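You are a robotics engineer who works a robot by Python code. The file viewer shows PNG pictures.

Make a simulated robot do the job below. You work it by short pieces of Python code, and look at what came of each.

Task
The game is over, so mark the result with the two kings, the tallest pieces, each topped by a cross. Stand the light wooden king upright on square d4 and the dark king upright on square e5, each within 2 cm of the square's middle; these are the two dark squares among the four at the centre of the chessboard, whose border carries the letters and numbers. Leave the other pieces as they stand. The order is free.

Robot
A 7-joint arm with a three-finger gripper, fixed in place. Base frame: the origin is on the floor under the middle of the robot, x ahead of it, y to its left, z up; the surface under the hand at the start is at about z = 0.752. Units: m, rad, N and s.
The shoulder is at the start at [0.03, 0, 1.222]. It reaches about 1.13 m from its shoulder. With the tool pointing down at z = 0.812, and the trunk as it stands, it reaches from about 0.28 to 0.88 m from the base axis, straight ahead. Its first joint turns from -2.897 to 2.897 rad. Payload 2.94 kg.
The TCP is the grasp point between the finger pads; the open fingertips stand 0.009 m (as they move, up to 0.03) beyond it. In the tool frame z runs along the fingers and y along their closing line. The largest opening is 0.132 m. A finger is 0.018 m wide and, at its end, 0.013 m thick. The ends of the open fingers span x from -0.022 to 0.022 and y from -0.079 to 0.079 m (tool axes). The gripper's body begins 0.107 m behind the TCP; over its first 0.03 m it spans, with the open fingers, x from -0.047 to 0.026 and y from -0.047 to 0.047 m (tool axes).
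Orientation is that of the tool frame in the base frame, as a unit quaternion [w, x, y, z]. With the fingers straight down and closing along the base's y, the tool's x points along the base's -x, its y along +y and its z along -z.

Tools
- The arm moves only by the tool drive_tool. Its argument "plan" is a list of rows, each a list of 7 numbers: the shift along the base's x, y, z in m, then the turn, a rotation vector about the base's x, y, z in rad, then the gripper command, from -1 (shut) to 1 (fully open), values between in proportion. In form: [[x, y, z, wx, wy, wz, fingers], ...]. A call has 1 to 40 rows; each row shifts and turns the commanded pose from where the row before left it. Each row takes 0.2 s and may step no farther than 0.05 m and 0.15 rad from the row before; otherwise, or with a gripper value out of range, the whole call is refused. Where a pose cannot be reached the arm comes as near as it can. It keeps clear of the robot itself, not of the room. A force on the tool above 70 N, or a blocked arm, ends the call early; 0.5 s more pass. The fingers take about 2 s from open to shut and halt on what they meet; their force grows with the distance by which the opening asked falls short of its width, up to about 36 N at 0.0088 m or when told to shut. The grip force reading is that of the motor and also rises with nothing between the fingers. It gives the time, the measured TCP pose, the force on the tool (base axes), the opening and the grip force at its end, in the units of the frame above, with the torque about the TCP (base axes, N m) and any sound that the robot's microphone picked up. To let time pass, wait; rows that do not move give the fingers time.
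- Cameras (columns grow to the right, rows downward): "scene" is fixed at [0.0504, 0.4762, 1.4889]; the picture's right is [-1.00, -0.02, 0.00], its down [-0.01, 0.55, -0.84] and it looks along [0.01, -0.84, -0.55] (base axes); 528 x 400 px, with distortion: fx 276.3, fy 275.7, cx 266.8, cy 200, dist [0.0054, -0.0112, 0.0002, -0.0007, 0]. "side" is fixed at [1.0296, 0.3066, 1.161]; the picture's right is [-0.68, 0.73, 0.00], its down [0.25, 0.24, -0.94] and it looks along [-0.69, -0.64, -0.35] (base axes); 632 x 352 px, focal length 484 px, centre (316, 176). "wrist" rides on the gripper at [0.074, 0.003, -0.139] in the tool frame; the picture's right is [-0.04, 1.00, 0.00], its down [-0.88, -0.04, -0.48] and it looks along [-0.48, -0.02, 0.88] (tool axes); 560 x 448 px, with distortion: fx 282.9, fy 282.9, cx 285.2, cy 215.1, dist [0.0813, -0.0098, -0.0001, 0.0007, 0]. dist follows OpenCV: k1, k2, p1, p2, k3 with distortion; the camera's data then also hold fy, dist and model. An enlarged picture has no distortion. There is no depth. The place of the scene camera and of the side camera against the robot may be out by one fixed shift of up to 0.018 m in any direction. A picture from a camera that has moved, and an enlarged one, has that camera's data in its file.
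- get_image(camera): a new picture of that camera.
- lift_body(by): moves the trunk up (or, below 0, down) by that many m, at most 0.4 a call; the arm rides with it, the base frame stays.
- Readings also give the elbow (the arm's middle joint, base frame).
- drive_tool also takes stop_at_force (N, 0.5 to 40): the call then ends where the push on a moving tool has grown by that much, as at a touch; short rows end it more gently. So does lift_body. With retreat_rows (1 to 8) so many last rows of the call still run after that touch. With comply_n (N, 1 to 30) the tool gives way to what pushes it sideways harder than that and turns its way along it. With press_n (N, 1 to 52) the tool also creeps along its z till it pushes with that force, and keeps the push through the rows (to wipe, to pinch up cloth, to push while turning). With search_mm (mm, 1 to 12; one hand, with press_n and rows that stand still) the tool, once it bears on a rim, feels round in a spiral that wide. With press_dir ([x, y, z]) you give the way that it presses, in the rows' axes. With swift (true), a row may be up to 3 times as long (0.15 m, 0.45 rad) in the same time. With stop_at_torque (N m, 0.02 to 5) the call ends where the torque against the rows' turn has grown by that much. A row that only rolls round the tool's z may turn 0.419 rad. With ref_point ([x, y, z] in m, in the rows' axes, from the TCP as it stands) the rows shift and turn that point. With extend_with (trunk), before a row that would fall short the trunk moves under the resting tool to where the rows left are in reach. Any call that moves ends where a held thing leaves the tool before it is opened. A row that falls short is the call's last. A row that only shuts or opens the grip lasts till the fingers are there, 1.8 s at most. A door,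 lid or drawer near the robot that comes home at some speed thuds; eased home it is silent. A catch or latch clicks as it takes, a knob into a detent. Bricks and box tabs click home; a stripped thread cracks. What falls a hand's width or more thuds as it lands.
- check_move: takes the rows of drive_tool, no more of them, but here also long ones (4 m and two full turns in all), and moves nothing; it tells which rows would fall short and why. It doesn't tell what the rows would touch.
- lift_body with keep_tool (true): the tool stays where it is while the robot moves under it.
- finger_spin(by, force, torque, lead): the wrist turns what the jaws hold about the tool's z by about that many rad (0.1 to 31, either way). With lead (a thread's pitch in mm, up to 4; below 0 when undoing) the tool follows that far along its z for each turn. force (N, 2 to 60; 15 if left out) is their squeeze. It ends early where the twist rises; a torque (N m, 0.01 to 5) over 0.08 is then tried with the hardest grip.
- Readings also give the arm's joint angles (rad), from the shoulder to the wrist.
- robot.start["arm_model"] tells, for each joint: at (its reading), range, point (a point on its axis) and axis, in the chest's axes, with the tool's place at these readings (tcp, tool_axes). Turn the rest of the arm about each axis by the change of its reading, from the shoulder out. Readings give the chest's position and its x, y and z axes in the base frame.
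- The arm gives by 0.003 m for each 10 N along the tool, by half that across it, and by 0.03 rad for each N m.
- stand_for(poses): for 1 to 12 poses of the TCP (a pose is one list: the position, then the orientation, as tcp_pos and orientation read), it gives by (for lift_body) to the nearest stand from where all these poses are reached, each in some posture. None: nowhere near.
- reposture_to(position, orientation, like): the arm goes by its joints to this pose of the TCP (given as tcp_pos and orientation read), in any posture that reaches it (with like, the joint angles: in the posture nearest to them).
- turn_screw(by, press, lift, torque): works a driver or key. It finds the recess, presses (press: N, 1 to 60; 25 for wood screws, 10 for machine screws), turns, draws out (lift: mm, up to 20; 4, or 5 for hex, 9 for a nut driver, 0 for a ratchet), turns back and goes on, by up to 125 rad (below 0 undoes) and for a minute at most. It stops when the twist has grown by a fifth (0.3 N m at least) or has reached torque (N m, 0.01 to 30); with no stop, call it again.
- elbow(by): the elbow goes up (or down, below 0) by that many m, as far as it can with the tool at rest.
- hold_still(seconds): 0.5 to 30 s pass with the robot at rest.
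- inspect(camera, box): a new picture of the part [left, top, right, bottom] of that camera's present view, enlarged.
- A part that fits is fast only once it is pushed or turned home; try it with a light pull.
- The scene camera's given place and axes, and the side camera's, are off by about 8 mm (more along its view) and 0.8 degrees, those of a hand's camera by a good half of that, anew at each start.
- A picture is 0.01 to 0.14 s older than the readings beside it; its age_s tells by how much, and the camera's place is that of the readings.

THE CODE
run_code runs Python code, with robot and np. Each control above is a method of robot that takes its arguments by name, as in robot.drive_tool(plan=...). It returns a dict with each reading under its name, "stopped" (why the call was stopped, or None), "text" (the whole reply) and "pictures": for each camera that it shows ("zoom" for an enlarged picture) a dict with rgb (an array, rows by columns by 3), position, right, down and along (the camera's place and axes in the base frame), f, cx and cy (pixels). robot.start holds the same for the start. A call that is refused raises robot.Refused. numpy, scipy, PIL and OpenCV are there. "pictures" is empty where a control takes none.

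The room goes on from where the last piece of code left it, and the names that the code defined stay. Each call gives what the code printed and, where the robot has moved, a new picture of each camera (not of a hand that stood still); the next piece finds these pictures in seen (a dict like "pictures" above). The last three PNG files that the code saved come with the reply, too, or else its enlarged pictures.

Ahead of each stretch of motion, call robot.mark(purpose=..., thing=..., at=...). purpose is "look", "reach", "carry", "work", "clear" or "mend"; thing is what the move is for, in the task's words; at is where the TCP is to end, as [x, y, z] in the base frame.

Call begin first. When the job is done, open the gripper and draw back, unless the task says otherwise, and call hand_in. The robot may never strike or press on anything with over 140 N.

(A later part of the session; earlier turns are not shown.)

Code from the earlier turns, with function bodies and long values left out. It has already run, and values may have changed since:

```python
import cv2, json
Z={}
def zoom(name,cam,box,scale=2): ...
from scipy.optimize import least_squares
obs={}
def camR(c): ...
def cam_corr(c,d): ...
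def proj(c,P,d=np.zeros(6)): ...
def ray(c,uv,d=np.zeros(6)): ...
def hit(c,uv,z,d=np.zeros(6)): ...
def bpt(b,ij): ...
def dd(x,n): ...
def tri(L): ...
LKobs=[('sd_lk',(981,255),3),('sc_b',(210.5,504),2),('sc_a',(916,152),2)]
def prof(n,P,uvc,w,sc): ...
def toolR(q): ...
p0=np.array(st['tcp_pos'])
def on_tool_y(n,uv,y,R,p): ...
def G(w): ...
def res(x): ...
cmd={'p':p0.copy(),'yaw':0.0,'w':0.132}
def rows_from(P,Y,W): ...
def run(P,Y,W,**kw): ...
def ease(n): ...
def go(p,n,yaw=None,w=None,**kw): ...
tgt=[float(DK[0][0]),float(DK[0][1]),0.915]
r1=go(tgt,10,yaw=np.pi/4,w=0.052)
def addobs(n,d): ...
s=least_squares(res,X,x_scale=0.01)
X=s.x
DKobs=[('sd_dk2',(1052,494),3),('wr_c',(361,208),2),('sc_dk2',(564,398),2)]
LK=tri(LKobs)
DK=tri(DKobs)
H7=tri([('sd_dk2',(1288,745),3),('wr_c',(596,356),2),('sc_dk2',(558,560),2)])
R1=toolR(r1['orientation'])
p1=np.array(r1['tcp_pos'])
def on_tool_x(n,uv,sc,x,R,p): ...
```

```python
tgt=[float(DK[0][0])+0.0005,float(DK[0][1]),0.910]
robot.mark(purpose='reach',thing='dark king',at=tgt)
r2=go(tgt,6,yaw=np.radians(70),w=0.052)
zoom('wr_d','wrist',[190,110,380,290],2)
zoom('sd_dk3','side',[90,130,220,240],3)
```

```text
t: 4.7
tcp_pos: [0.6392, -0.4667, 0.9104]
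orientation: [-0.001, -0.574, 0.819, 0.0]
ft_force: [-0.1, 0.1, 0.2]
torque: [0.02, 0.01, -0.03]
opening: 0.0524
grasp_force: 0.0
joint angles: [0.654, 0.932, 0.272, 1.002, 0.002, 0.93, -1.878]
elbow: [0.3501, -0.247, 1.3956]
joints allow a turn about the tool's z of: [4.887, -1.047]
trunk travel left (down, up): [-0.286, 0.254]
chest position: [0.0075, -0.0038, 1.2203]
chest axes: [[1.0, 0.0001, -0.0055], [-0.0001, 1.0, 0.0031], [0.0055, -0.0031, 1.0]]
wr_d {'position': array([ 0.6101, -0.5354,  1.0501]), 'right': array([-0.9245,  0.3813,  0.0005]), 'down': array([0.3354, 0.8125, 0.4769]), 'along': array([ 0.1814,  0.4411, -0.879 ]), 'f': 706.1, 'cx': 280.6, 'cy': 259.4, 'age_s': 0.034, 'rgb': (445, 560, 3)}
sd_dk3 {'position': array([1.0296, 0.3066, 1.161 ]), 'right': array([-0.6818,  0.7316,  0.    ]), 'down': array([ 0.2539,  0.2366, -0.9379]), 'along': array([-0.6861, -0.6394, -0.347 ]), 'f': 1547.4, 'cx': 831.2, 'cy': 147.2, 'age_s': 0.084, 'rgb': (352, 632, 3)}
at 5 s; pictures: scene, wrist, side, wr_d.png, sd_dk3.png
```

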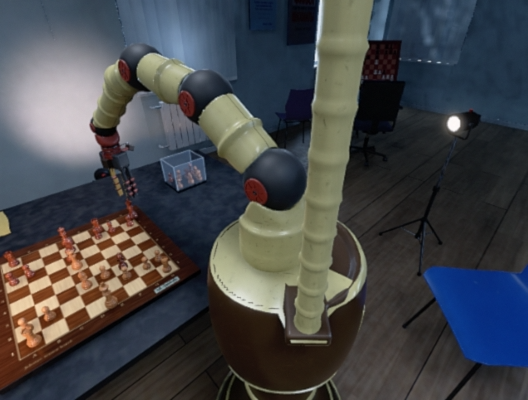

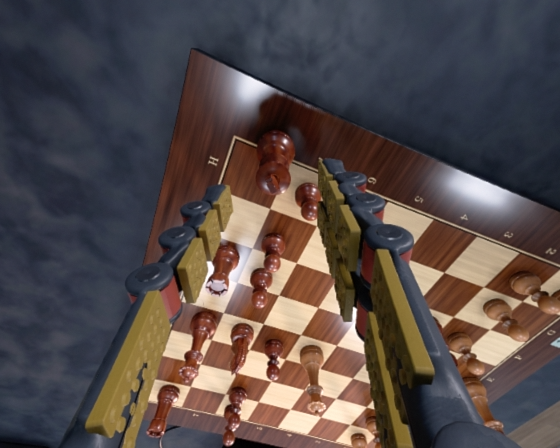

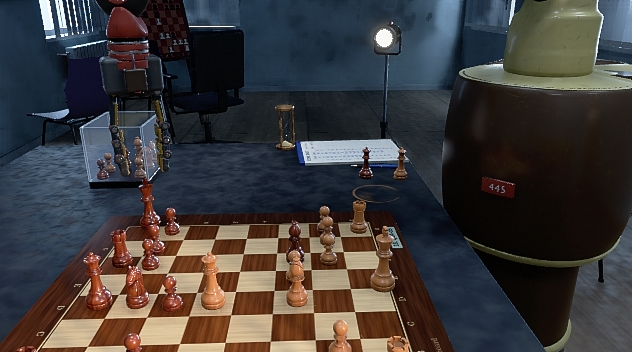

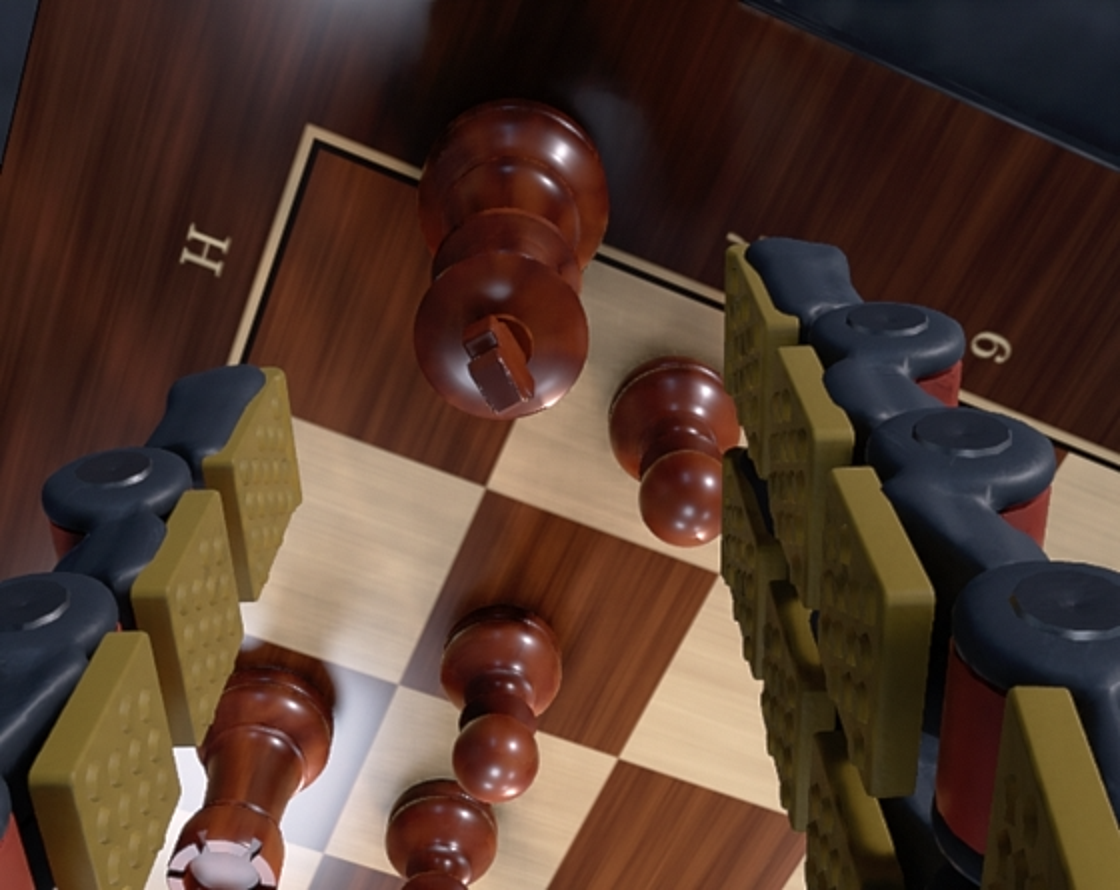

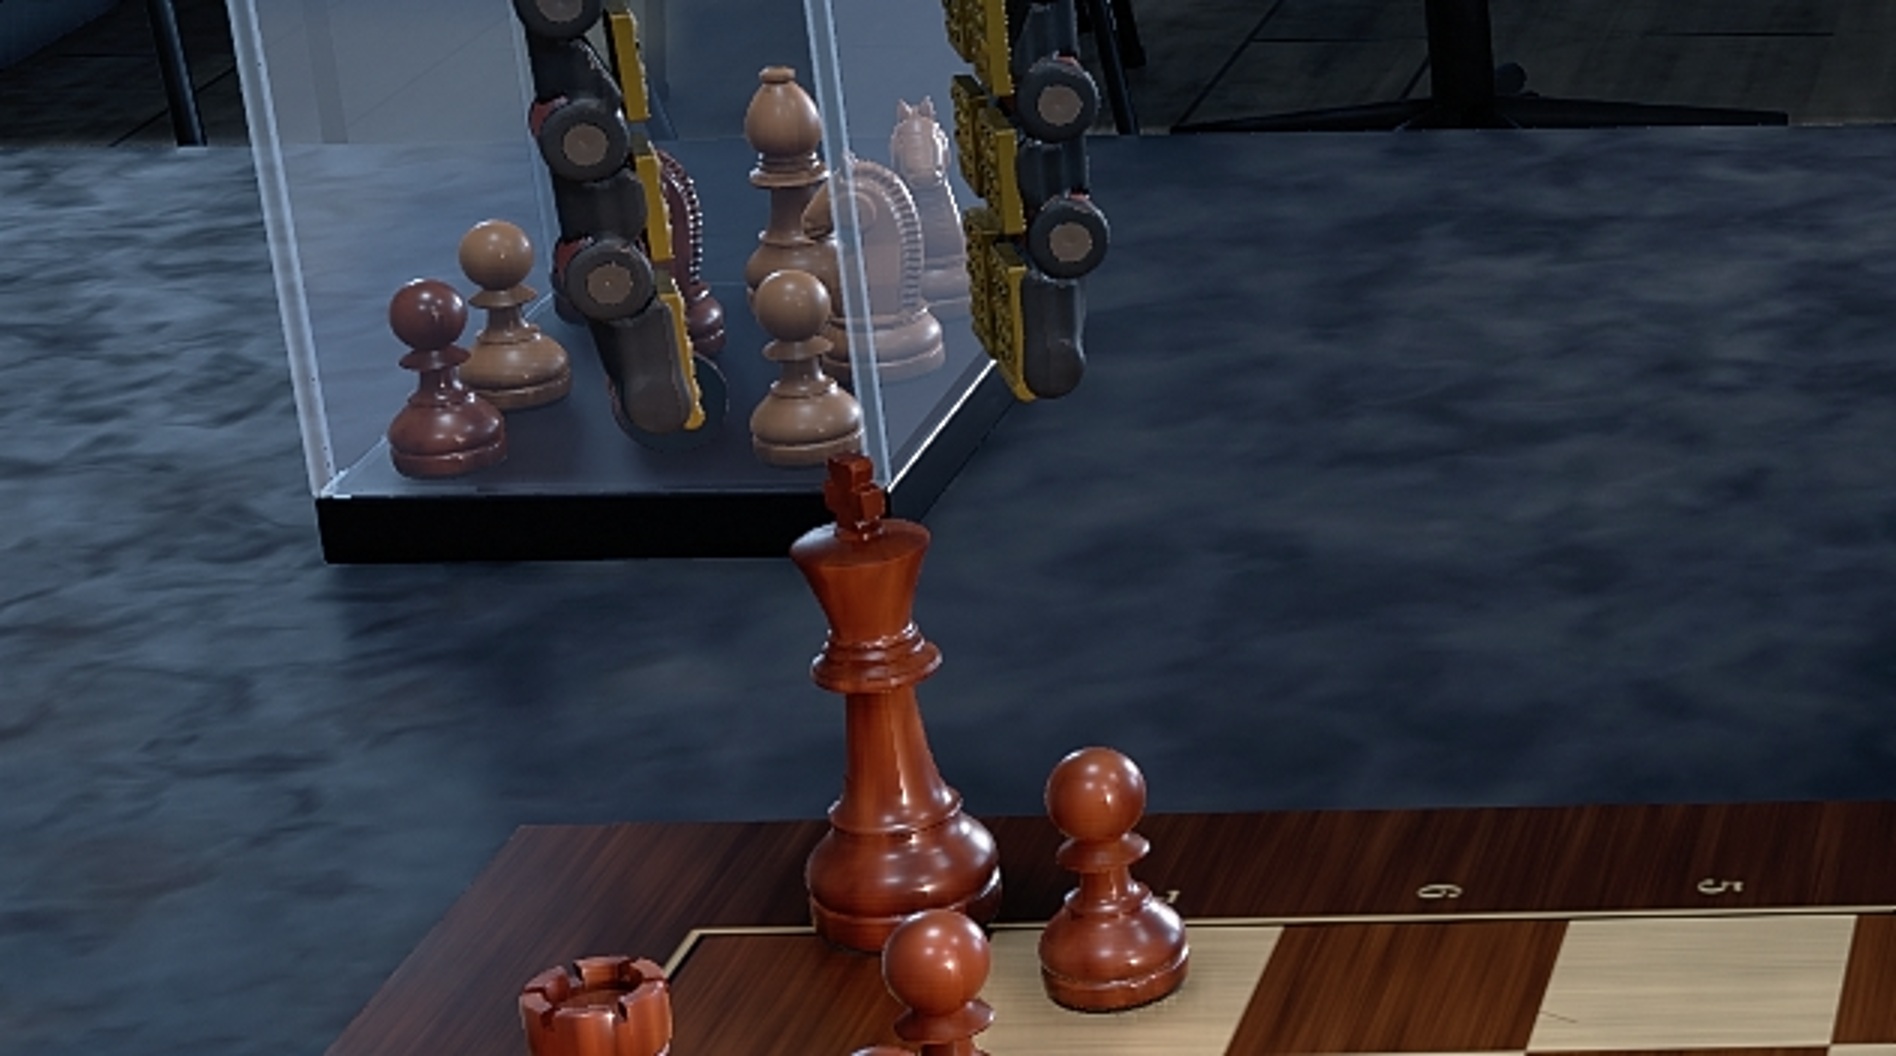

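```python
k=hit(Z['wr_d'],np.array([501.5,335])/2,DK[0][2],dd(X,'wr'));print(k,DK[0])
assert np.linalg.norm(k-DK[0])<0.003
ZG=0.845
tgt=[float(DK[0][0])+0.0005,float(DK[0][1])+0.0002,ZG]
robot.mark(purpose='reach',thing='dark king',at=tgt)
e=ease(6)
P=list(cmd['p']+np.outer(e,np.array(tgt)-cmd['p']))+[np.array(tgt)]*4
W=[0.052]*3+[0.044]*4+[0.019]*3
r3=run(P,[cmd['yaw']]*len(P),W)
zoom('wr_e','wrist',[190,110,380,320],2)
zoom('sd_dk4','side',[90,150,220,240],3)
```

```text
[ 0.6377 -0.4665  0.8511] [ 0.6395 -0.4661  0.8511]
t: 7.5
tcp_pos: [0.6398, -0.4662, 0.8466]
orientation: [0.0, -0.574, 0.819, 0.003]
ft_force: [0.6, -0.6, 1.2]
mean force: [-0.03, 0.22, 0.13]
torque: [-0.03, -0.02, -0.01]
opening: 0.0229
grasp_force: 11.2
joint angles: [0.654, 1.028, 0.286, 0.951, 0.002, 0.874, -1.876]
elbow: [0.363, -0.2555, 1.3575]
joints allow a turn about the tool's z of: [4.887, -1.047]
trunk travel left (down, up): [-0.286, 0.254]
chest position: [0.0077, -0.0038, 1.2203]
chest axes: [[1.0, 0.0, -0.0056], [0.0, 1.0, 0.003], [0.0056, -0.003, 1.0]]
wr_e {'position': array([ 0.611 , -0.5358,  0.9856]), 'right': array([-0.9236,  0.3834,  0.005 ]), 'down': array([0.3392, 0.8109, 0.4768]), 'along': array([ 0.1788,  0.442 , -0.879 ]), 'f': 606.5, 'cx': 280.4, 'cy': 222.8, 'age_s': 0.045, 'rgb': (445, 560, 3)}
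sd_dk4 {'position': array([1.0296, 0.3066, 1.161 ]), 'right': array([-0.6818,  0.7316,  0.    ]), 'down': array([ 0.2539,  0.2366, -0.9379]), 'along': array([-0.6861, -0.6394, -0.347 ]), 'f': 1891.2, 'cx': 945.7, 'cy': 101.7, 'age_s': 0.094, 'rgb': (352, 632, 3)}
at 8 s; pictures: scene, wrist, side, wr_e.png, sd_dk4.png
```

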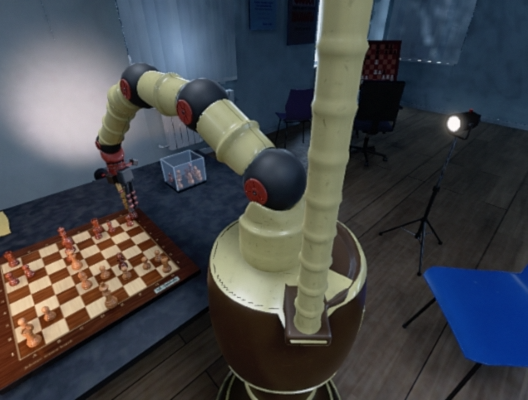

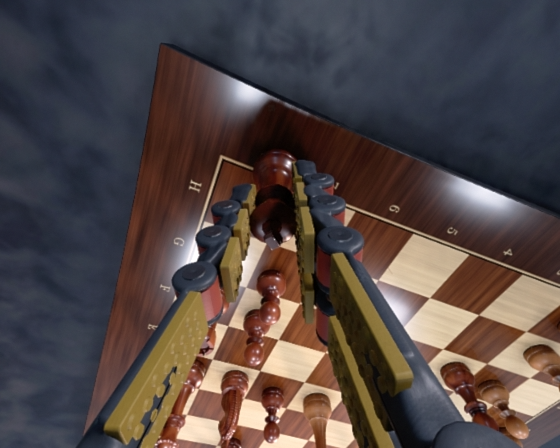

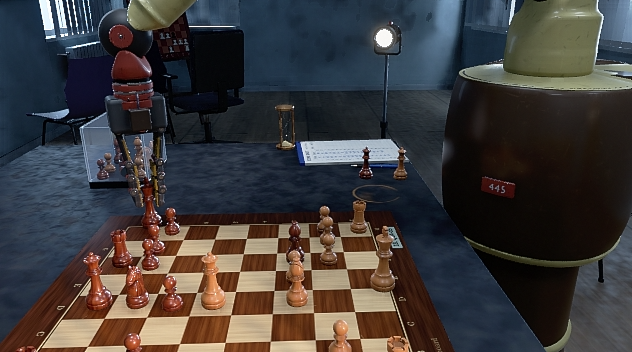

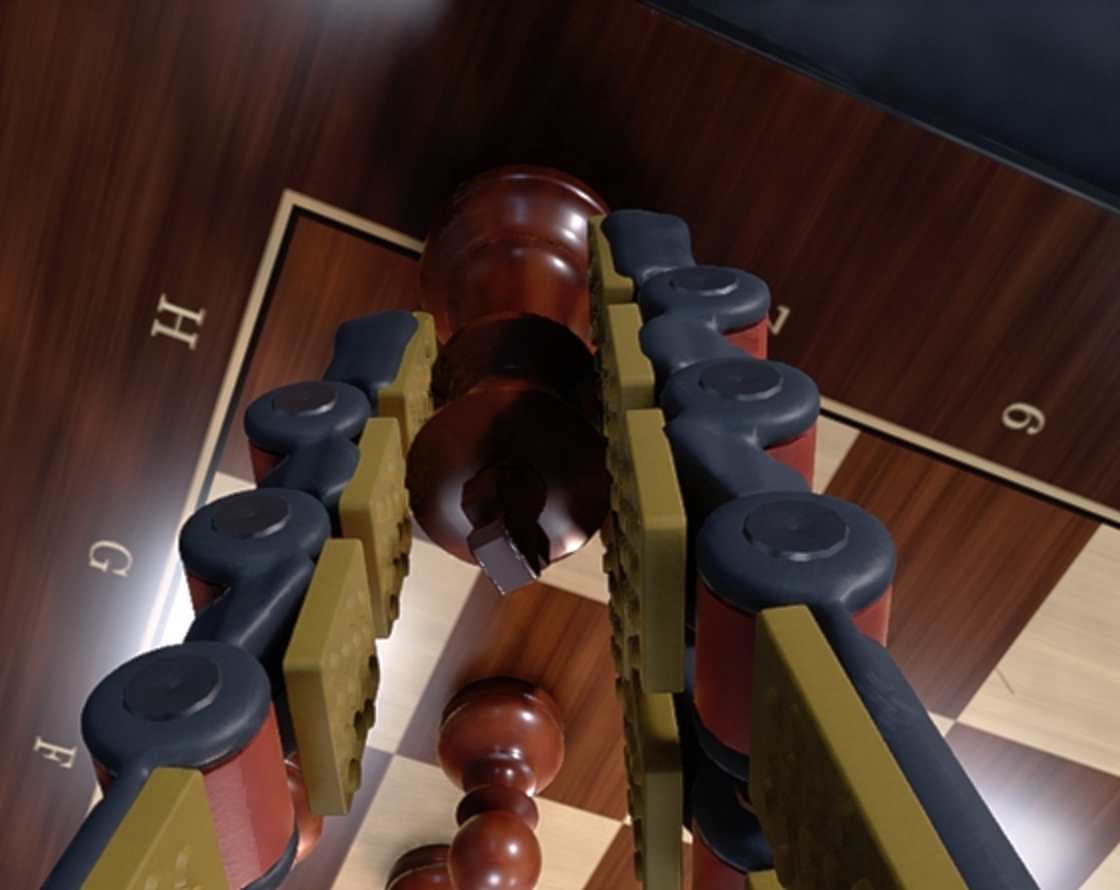

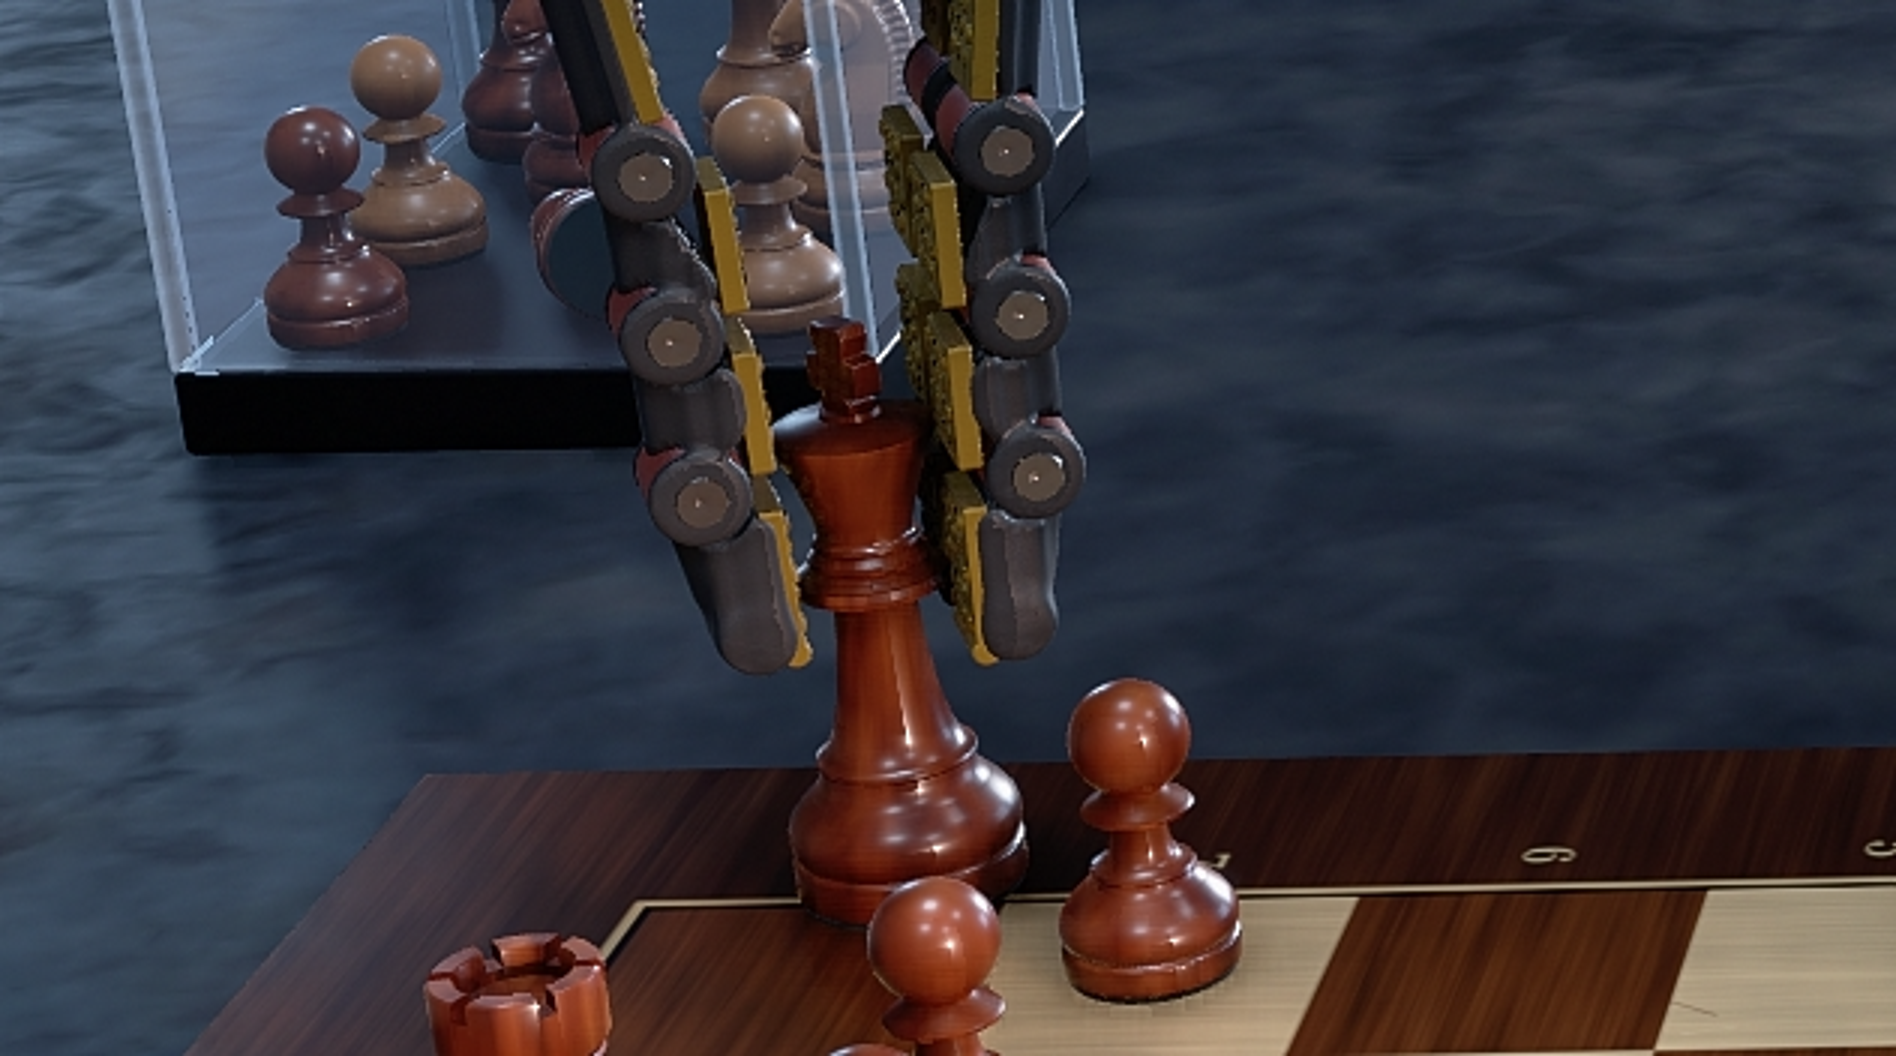

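```python
def S(t,a,b):
    u=np.clip((t-a)/(b-a),0,1);return u*u*(3-2*u)
def arc(p,ztop,n,up,xy,down,yaw,w,**kw):
    t=np.arange(1,n+1);c=cmd['p'];p=np.array(p)
    P=np.c_[c[0]+(p[0]-c[0])*S(t,*xy),c[1]+(p[1]-c[1])*S(t,*xy),c[2]+(ztop-c[2])*S(t,*up)+(p[2]-ztop)*S(t,*down)]
    Y=cmd['yaw']+(yaw-cmd['yaw'])*S(t,*xy)
    return run(P,Y,w if hasattr(w,'__len__') else [w]*n,**kw)
E5=bpt(X,[4.5,4.5])[0];D4=bpt(X,[3.5,3.5])[0]
robot.mark(purpose='carry',thing='dark king',at=[float(E5[0]),float(E5[1]),ZG])
r4=arc([E5[0],E5[1],ZG+0.06],ZG+0.085,15,(0,6),(4,14),(11,15),np.pi/4,0.019)
zoom('wr_f','wrist',[150,60,420,330],2)
zoom('sd_dk5','side',[170,170,300,310],3)
```

```text
t: 11.0
tcp_pos: [0.6692, -0.2162, 0.9068]
orientation: [-0.001, -0.385, 0.923, 0.0]
ft_force: [0.0, -0.3, -0.9]
torque: [-0.02, 0.05, -0.02]
opening: 0.0229
grasp_force: 11.3
joint angles: [0.328, 0.684, 0.426, 1.295, 0.0, 0.735, -1.117]
elbow: [0.3709, -0.1173, 1.459]
joints allow a turn about the tool's z of: [4.014, -1.745]
trunk travel left (down, up): [-0.286, 0.254]
chest position: [0.0067, -0.0024, 1.2198]
chest axes: [[1.0, 0.0001, -0.0059], [-0.0001, 1.0, 0.001], [0.0059, -0.001, 1.0]]
wr_f {'position': array([ 0.6152, -0.2671,  1.0458]), 'right': array([-0.6776,  0.7355,  0.0019]), 'down': array([0.6488, 0.5964, 0.4725]), 'along': array([ 0.3464,  0.3215, -0.8813]), 'f': 475.3, 'cx': 280.5, 'cy': 254.8, 'age_s': 0.041, 'rgb': (445, 560, 3)}
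sd_dk5 {'position': array([1.0296, 0.3066, 1.161 ]), 'right': array([-0.6818,  0.7316,  0.    ]), 'down': array([ 0.2539,  0.2366, -0.9379]), 'along': array([-0.6861, -0.6394, -0.347 ]), 'f': 1215.8, 'cx': 519.7, 'cy': 15.1, 'age_s': 0.091, 'rgb': (352, 632, 3)}
at 11 s; pictures: scene, wrist, side, wr_f.png, sd_dk5.png
```

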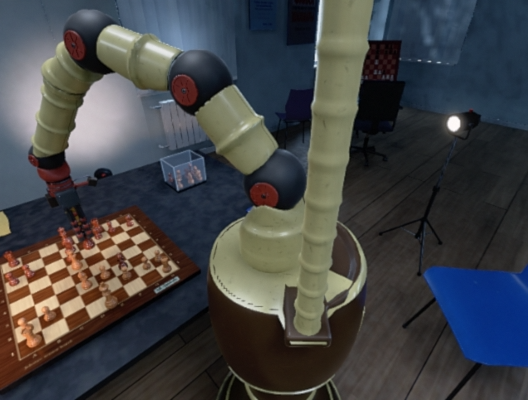

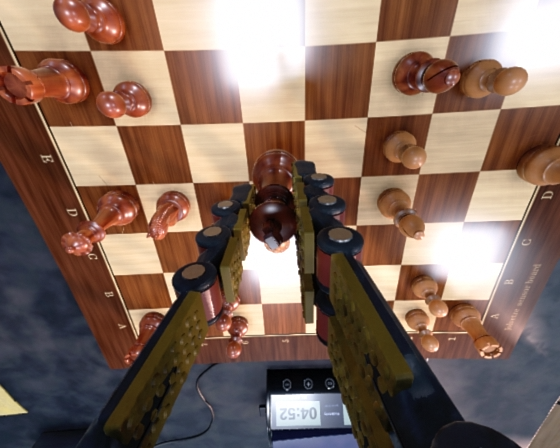

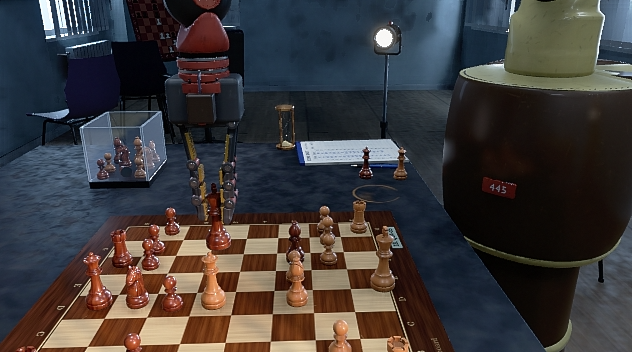

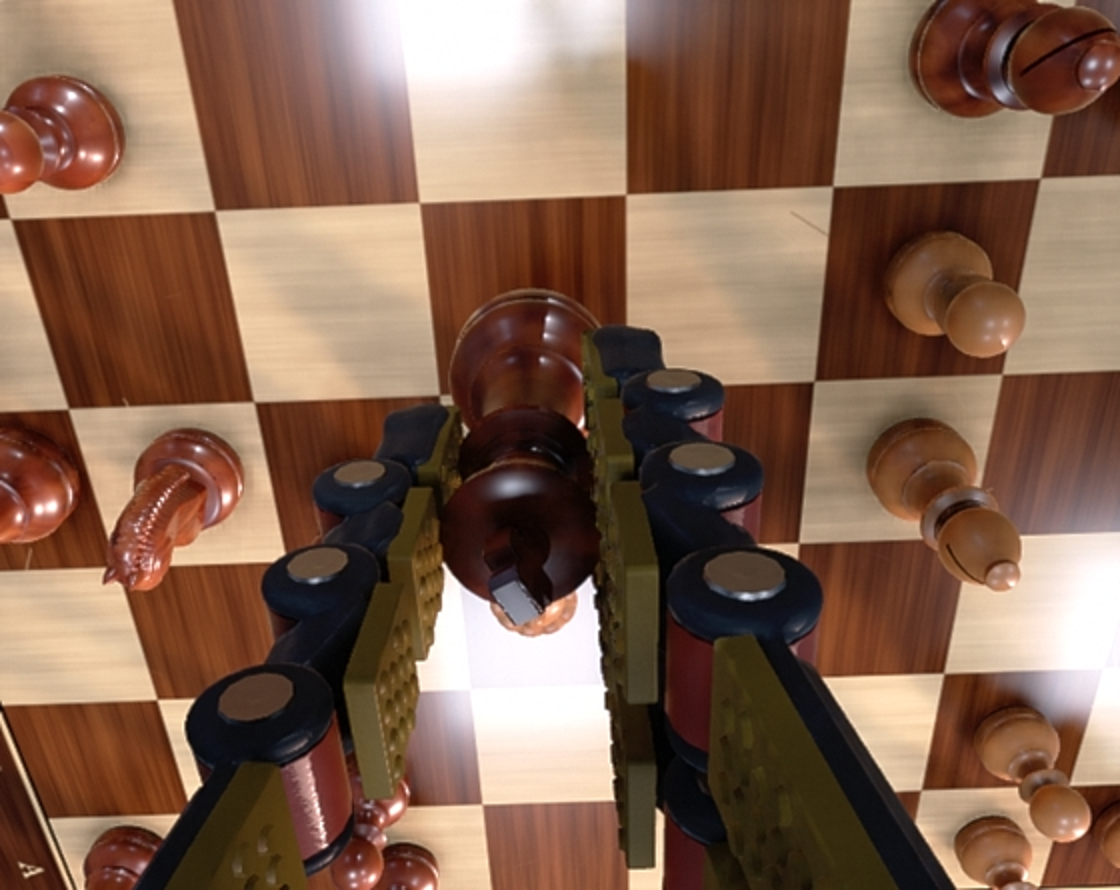

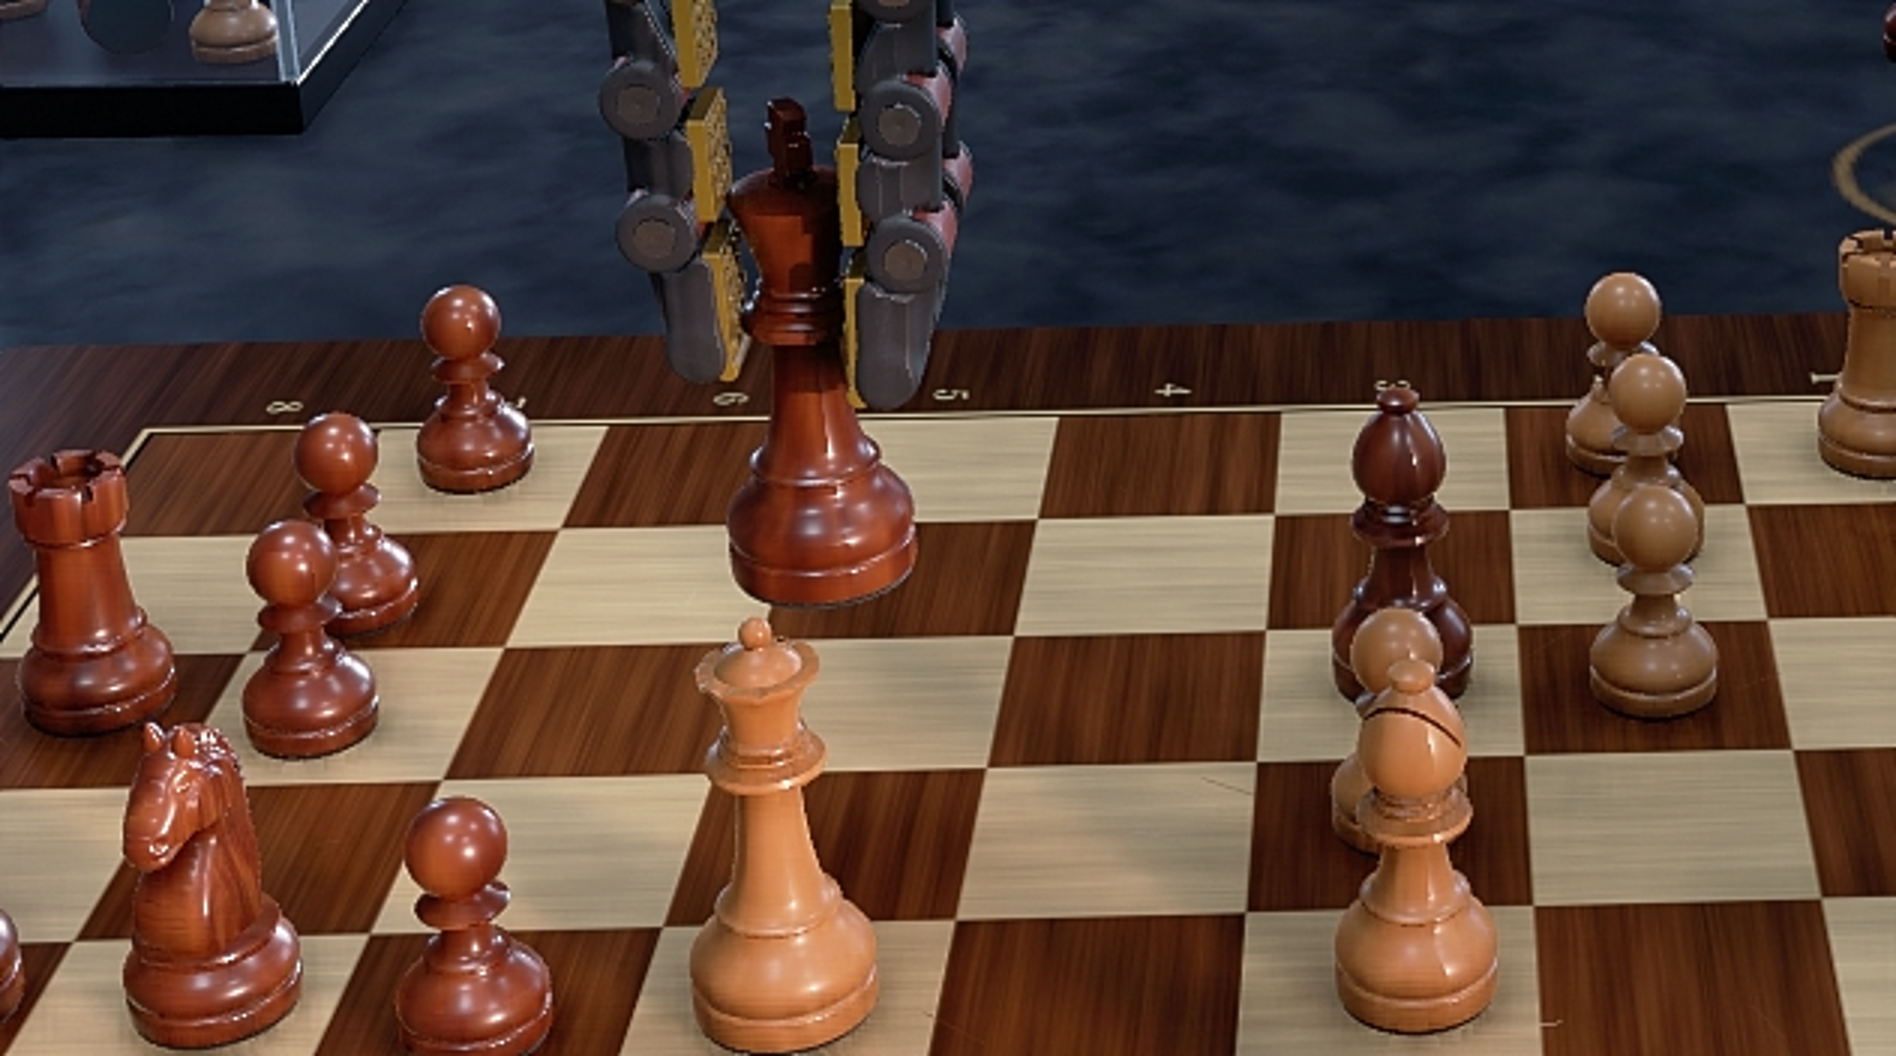

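```python
robot.mark(purpose='carry',thing='dark king',at=[float(E5[0]),float(E5[1]),ZG])
r=go([E5[0]+0.0003,E5[1],ZG+0.006],5)
P=[cmd['p']+np.array([0,0,-0.0015*i]) for i in range(1,6)]
r5=run(P,[cmd['yaw']]*5,[0.019]*5,stop_at_force=3)
zoom('sd_dk6','side',[170,200,280,310],3)
zoom('sc_dk6','scene',[50,205,130,275],2)
```

```text
t: 12.4
tcp_pos: [0.6688, -0.2158, 0.8535]
orientation: [-0.001, -0.385, 0.923, 0.0]
ft_force: [0.6, 1.0, 0.0]
torque: [0.01, -0.01, 0.02]
opening: 0.0229
grasp_force: 11.8
joint angles: [0.328, 0.763, 0.449, 1.257, 0.0, 0.668, -1.117]
elbow: [0.3869, -0.123, 1.4247]
joints allow a turn about the tool's z of: [4.014, -1.745]
trunk travel left (down, up): [-0.286, 0.254]
chest position: [0.0068, -0.0023, 1.2198]
chest axes: [[1.0, 0.0, -0.0059], [0.0, 1.0, 0.0009], [0.0059, -0.0009, 1.0]]
t: 14.2
tcp_pos: [0.6685, -0.2147, 0.8472]
orientation: [-0.001, -0.385, 0.923, 0.0]
ft_force: [-0.6, 0.4, 0.1]
torque: [0.02, 0.04, 0.01]
opening: 0.0229
grasp_force: 11.3
joint angles: [0.326, 0.775, 0.45, 1.25, 0.0, 0.665, -1.115]
elbow: [0.3919, -0.1222, 1.4173]
joints allow a turn about the tool's z of: [4.014, -1.745]
trunk travel left (down, up): [-0.286, 0.254]
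chest position: [0.0067, -0.0023, 1.2198]
chest axes: [[1.0, 0.0, -0.0059], [0.0, 1.0, 0.0009], [0.0059, -0.0009, 1.0]]
stopped in row 5: the force on the tool changed by as much as was asked; the commanded pose now lies on the row's line, as far along as the tool got
sd_dk6 {'position': array([1.0296, 0.3066, 1.161 ]), 'right': array([-0.6818,  0.7316,  0.    ]), 'down': array([ 0.2539,  0.2366, -0.9379]), 'along': array([-0.6861, -0.6394, -0.347 ]), 'f': 1547.4, 'cx': 607.2, 'cy': -76.8, 'age_s': 0.066, 'rgb': (352, 632, 3)}
sc_dk6 {'position': array([0.0504, 0.4762, 1.4889]), 'right': array([-0.9999, -0.0158,  0.    ]), 'down': array([-0.0086,  0.5463, -0.8375]), 'along': array([ 0.0133, -0.8374, -0.5464]), 'f': 1572.1, 'cx': 1268.8, 'cy': -28.4, 'age_s': 0.047, 'rgb': (399, 528, 3)}
at 14 s; pictures: scene, wrist, side, sd_dk6.png, sc_dk6.png
```

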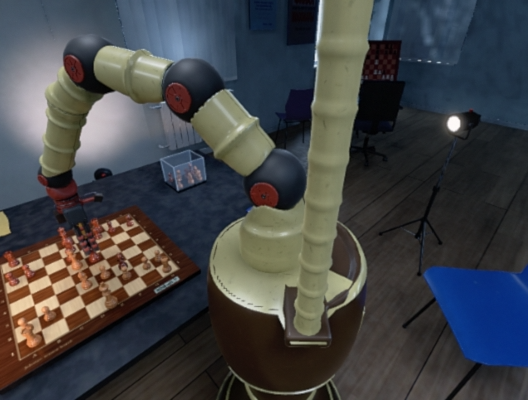

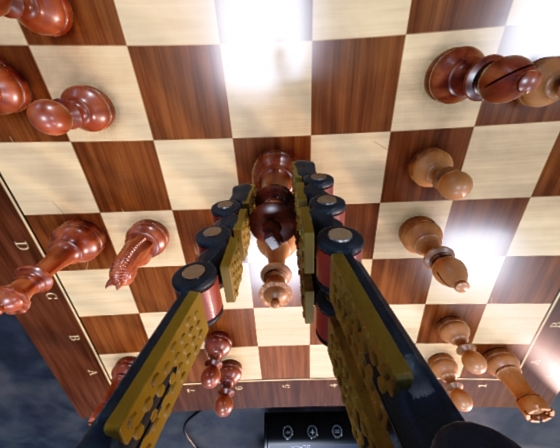

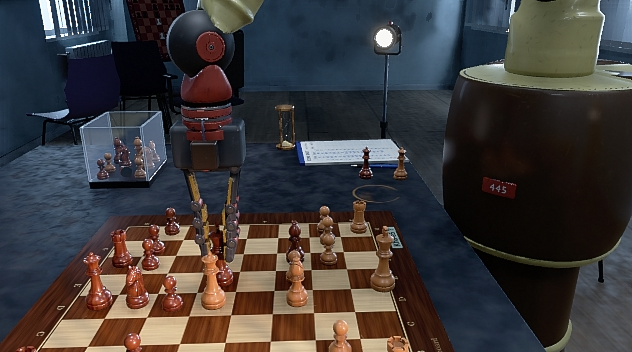

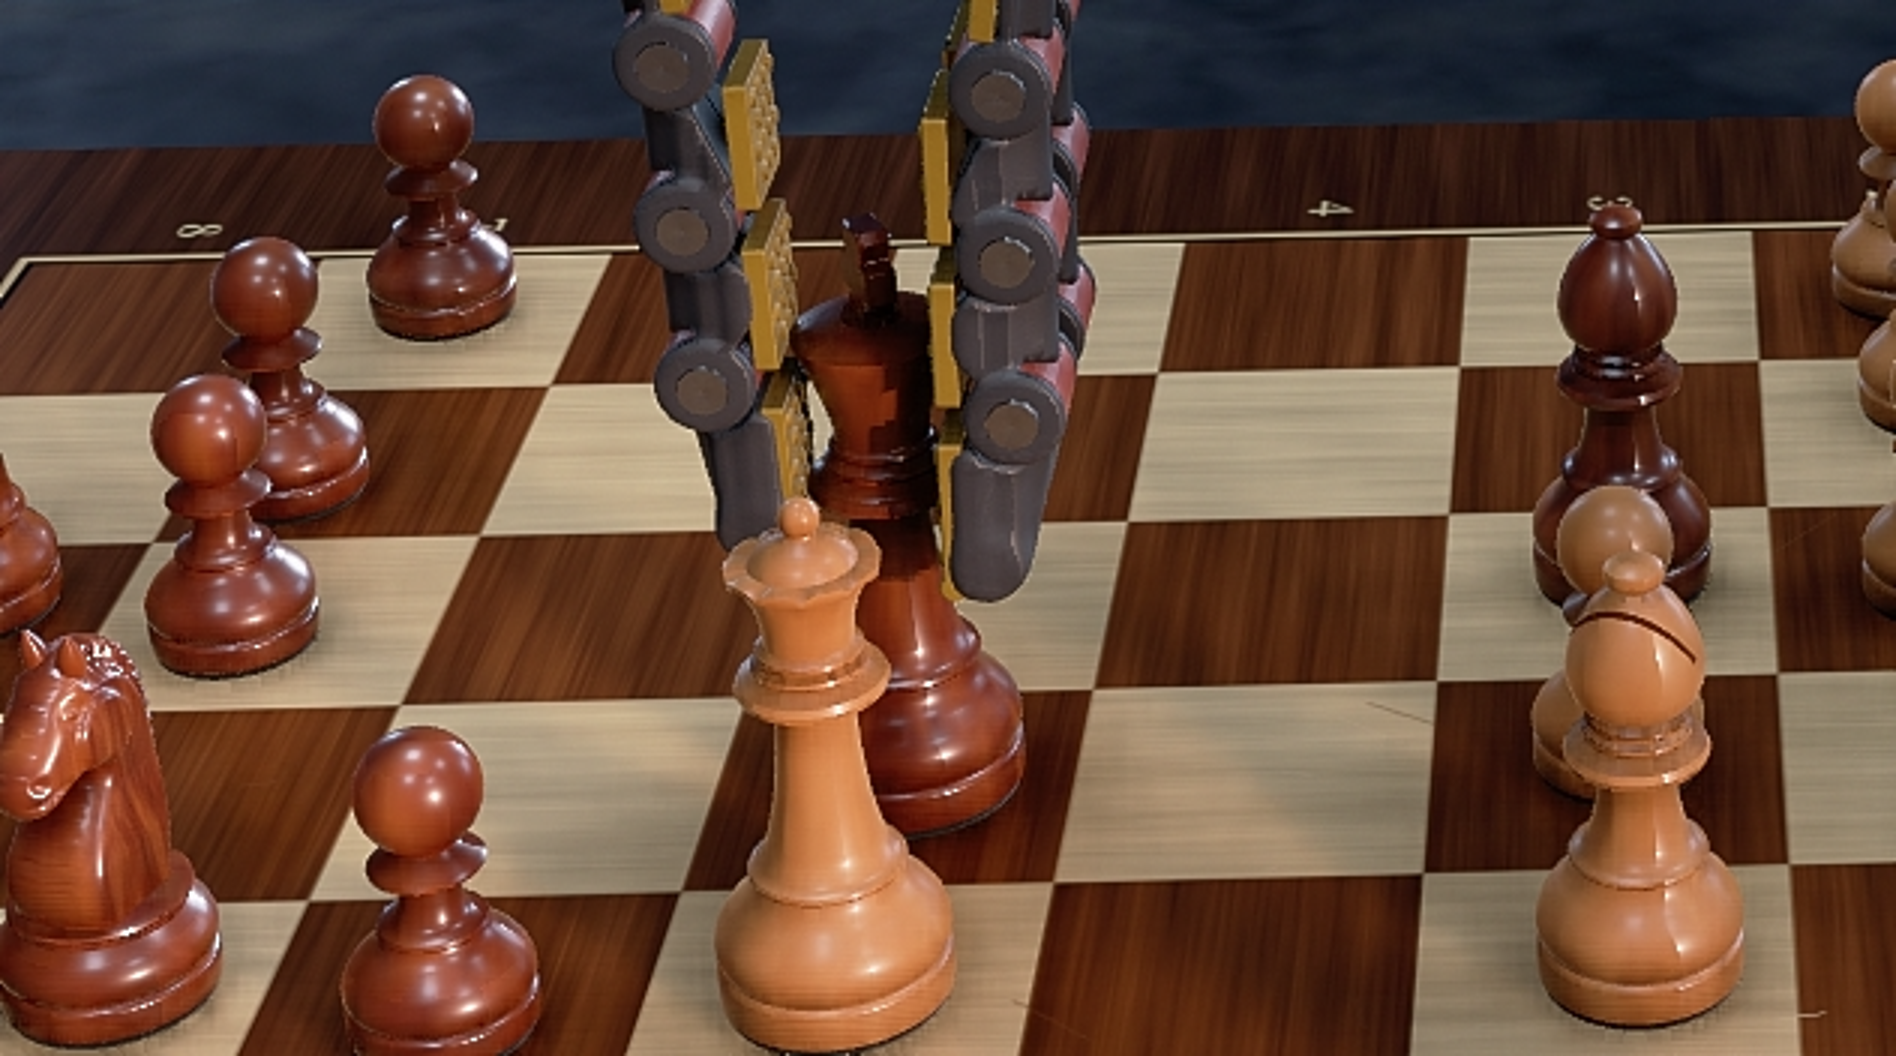

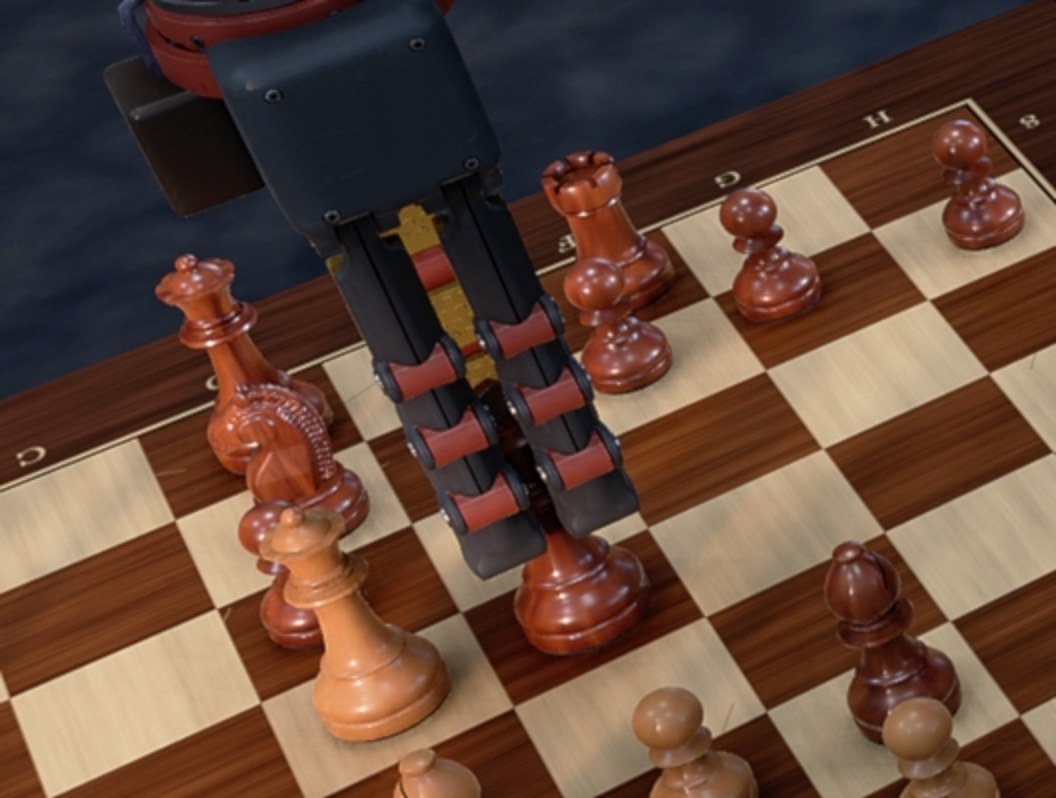

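```python
c=cmd['p'].copy()
robot.mark(purpose='clear',thing='dark king',at=[float(c[0]),float(c[1]),0.92])
e=ease(5)
P=[c]+list(c+np.outer(e,[0,0,0.92-c[2]]))
r=run(P,[cmd['yaw']]*6,[0.052]*6)
if not r['stopped']:
    tgt=[float(LK[0][0]),float(LK[0][1]),0.910]
    robot.mark(purpose='reach',thing='light wooden king',at=tgt)
    r6=arc(tgt,0.928,16,(0,4),(0,16),(10,16),-np.pi/4,0.052)
    zoom('wr_g','wrist',[190,110,380,290],2)
    zoom('sd_lk2','side',[330,180,440,300],3)
```

```text
t: 16.5
tcp_pos: [0.6694, -0.2164, 0.9188]
orientation: [-0.002, -0.385, 0.923, 0.001]
ft_force: [-0.7, 0.0, 0.7]
torque: [0.0, 0.01, 0.0]
opening: 0.0515
grasp_force: 0.0
joint angles: [0.326, 0.667, 0.422, 1.297, 0.0, 0.754, -1.115]
elbow: [0.3684, -0.1137, 1.4654]
joints allow a turn about the tool's z of: [4.014, -1.745]
trunk travel left (down, up): [-0.286, 0.254]
chest position: [0.0066, -0.0023, 1.2198]
chest axes: [[1.0, 0.0, -0.0058], [0.0, 1.0, 0.0009], [0.0058, -0.0009, 1.0]]
t: 20.7
tcp_pos: [0.5181, -0.0339, 0.9106]
orientation: [-0.001, 0.383, 0.924, 0.001]
ft_force: [-0.2, -0.9, 0.7]
torque: [0.03, -0.02, 0.01]
opening: 0.0515
grasp_force: 0.0
joint angles: [0.073, 0.298, 0.628, 1.772, 0.009, 0.438, 0.707]
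elbow: [0.3003, -0.0228, 1.5364]
joints allow a turn about the tool's z of: [2.269, -3.665]
trunk travel left (down, up): [-0.286, 0.254]
chest position: [0.0057, 0.0009, 1.222]
chest axes: [[1.0, 0.0, -0.0045], [0.0, 1.0, -0.0007], [0.0045, 0.0007, 1.0]]
wr_g {'position': array([0.4681, 0.0199, 1.0486]), 'right': array([0.7394, 0.6732, 0.0031]), 'down': array([ 0.5919, -0.6524,  0.4734]), 'along': array([ 0.3208, -0.3481, -0.8809]), 'f': 706.1, 'cx': 280.6, 'cy': 259.4, 'age_s': 0.028, 'rgb': (445, 560, 3)}
sd_lk2 {'position': array([1.0296, 0.3066, 1.161 ]), 'right': array([-0.6818,  0.7316,  0.    ]), 'down': array([ 0.2539,  0.2366, -0.9379]), 'along': array([-0.6861, -0.6394, -0.347 ]), 'f': 1418.4, 'cx': 113.6, 'cy': -11.7, 'age_s': 0.078, 'rgb': (352, 632, 3)}
at 21 s; pictures: scene, wrist, side, wr_g.png, sd_lk2.png
```

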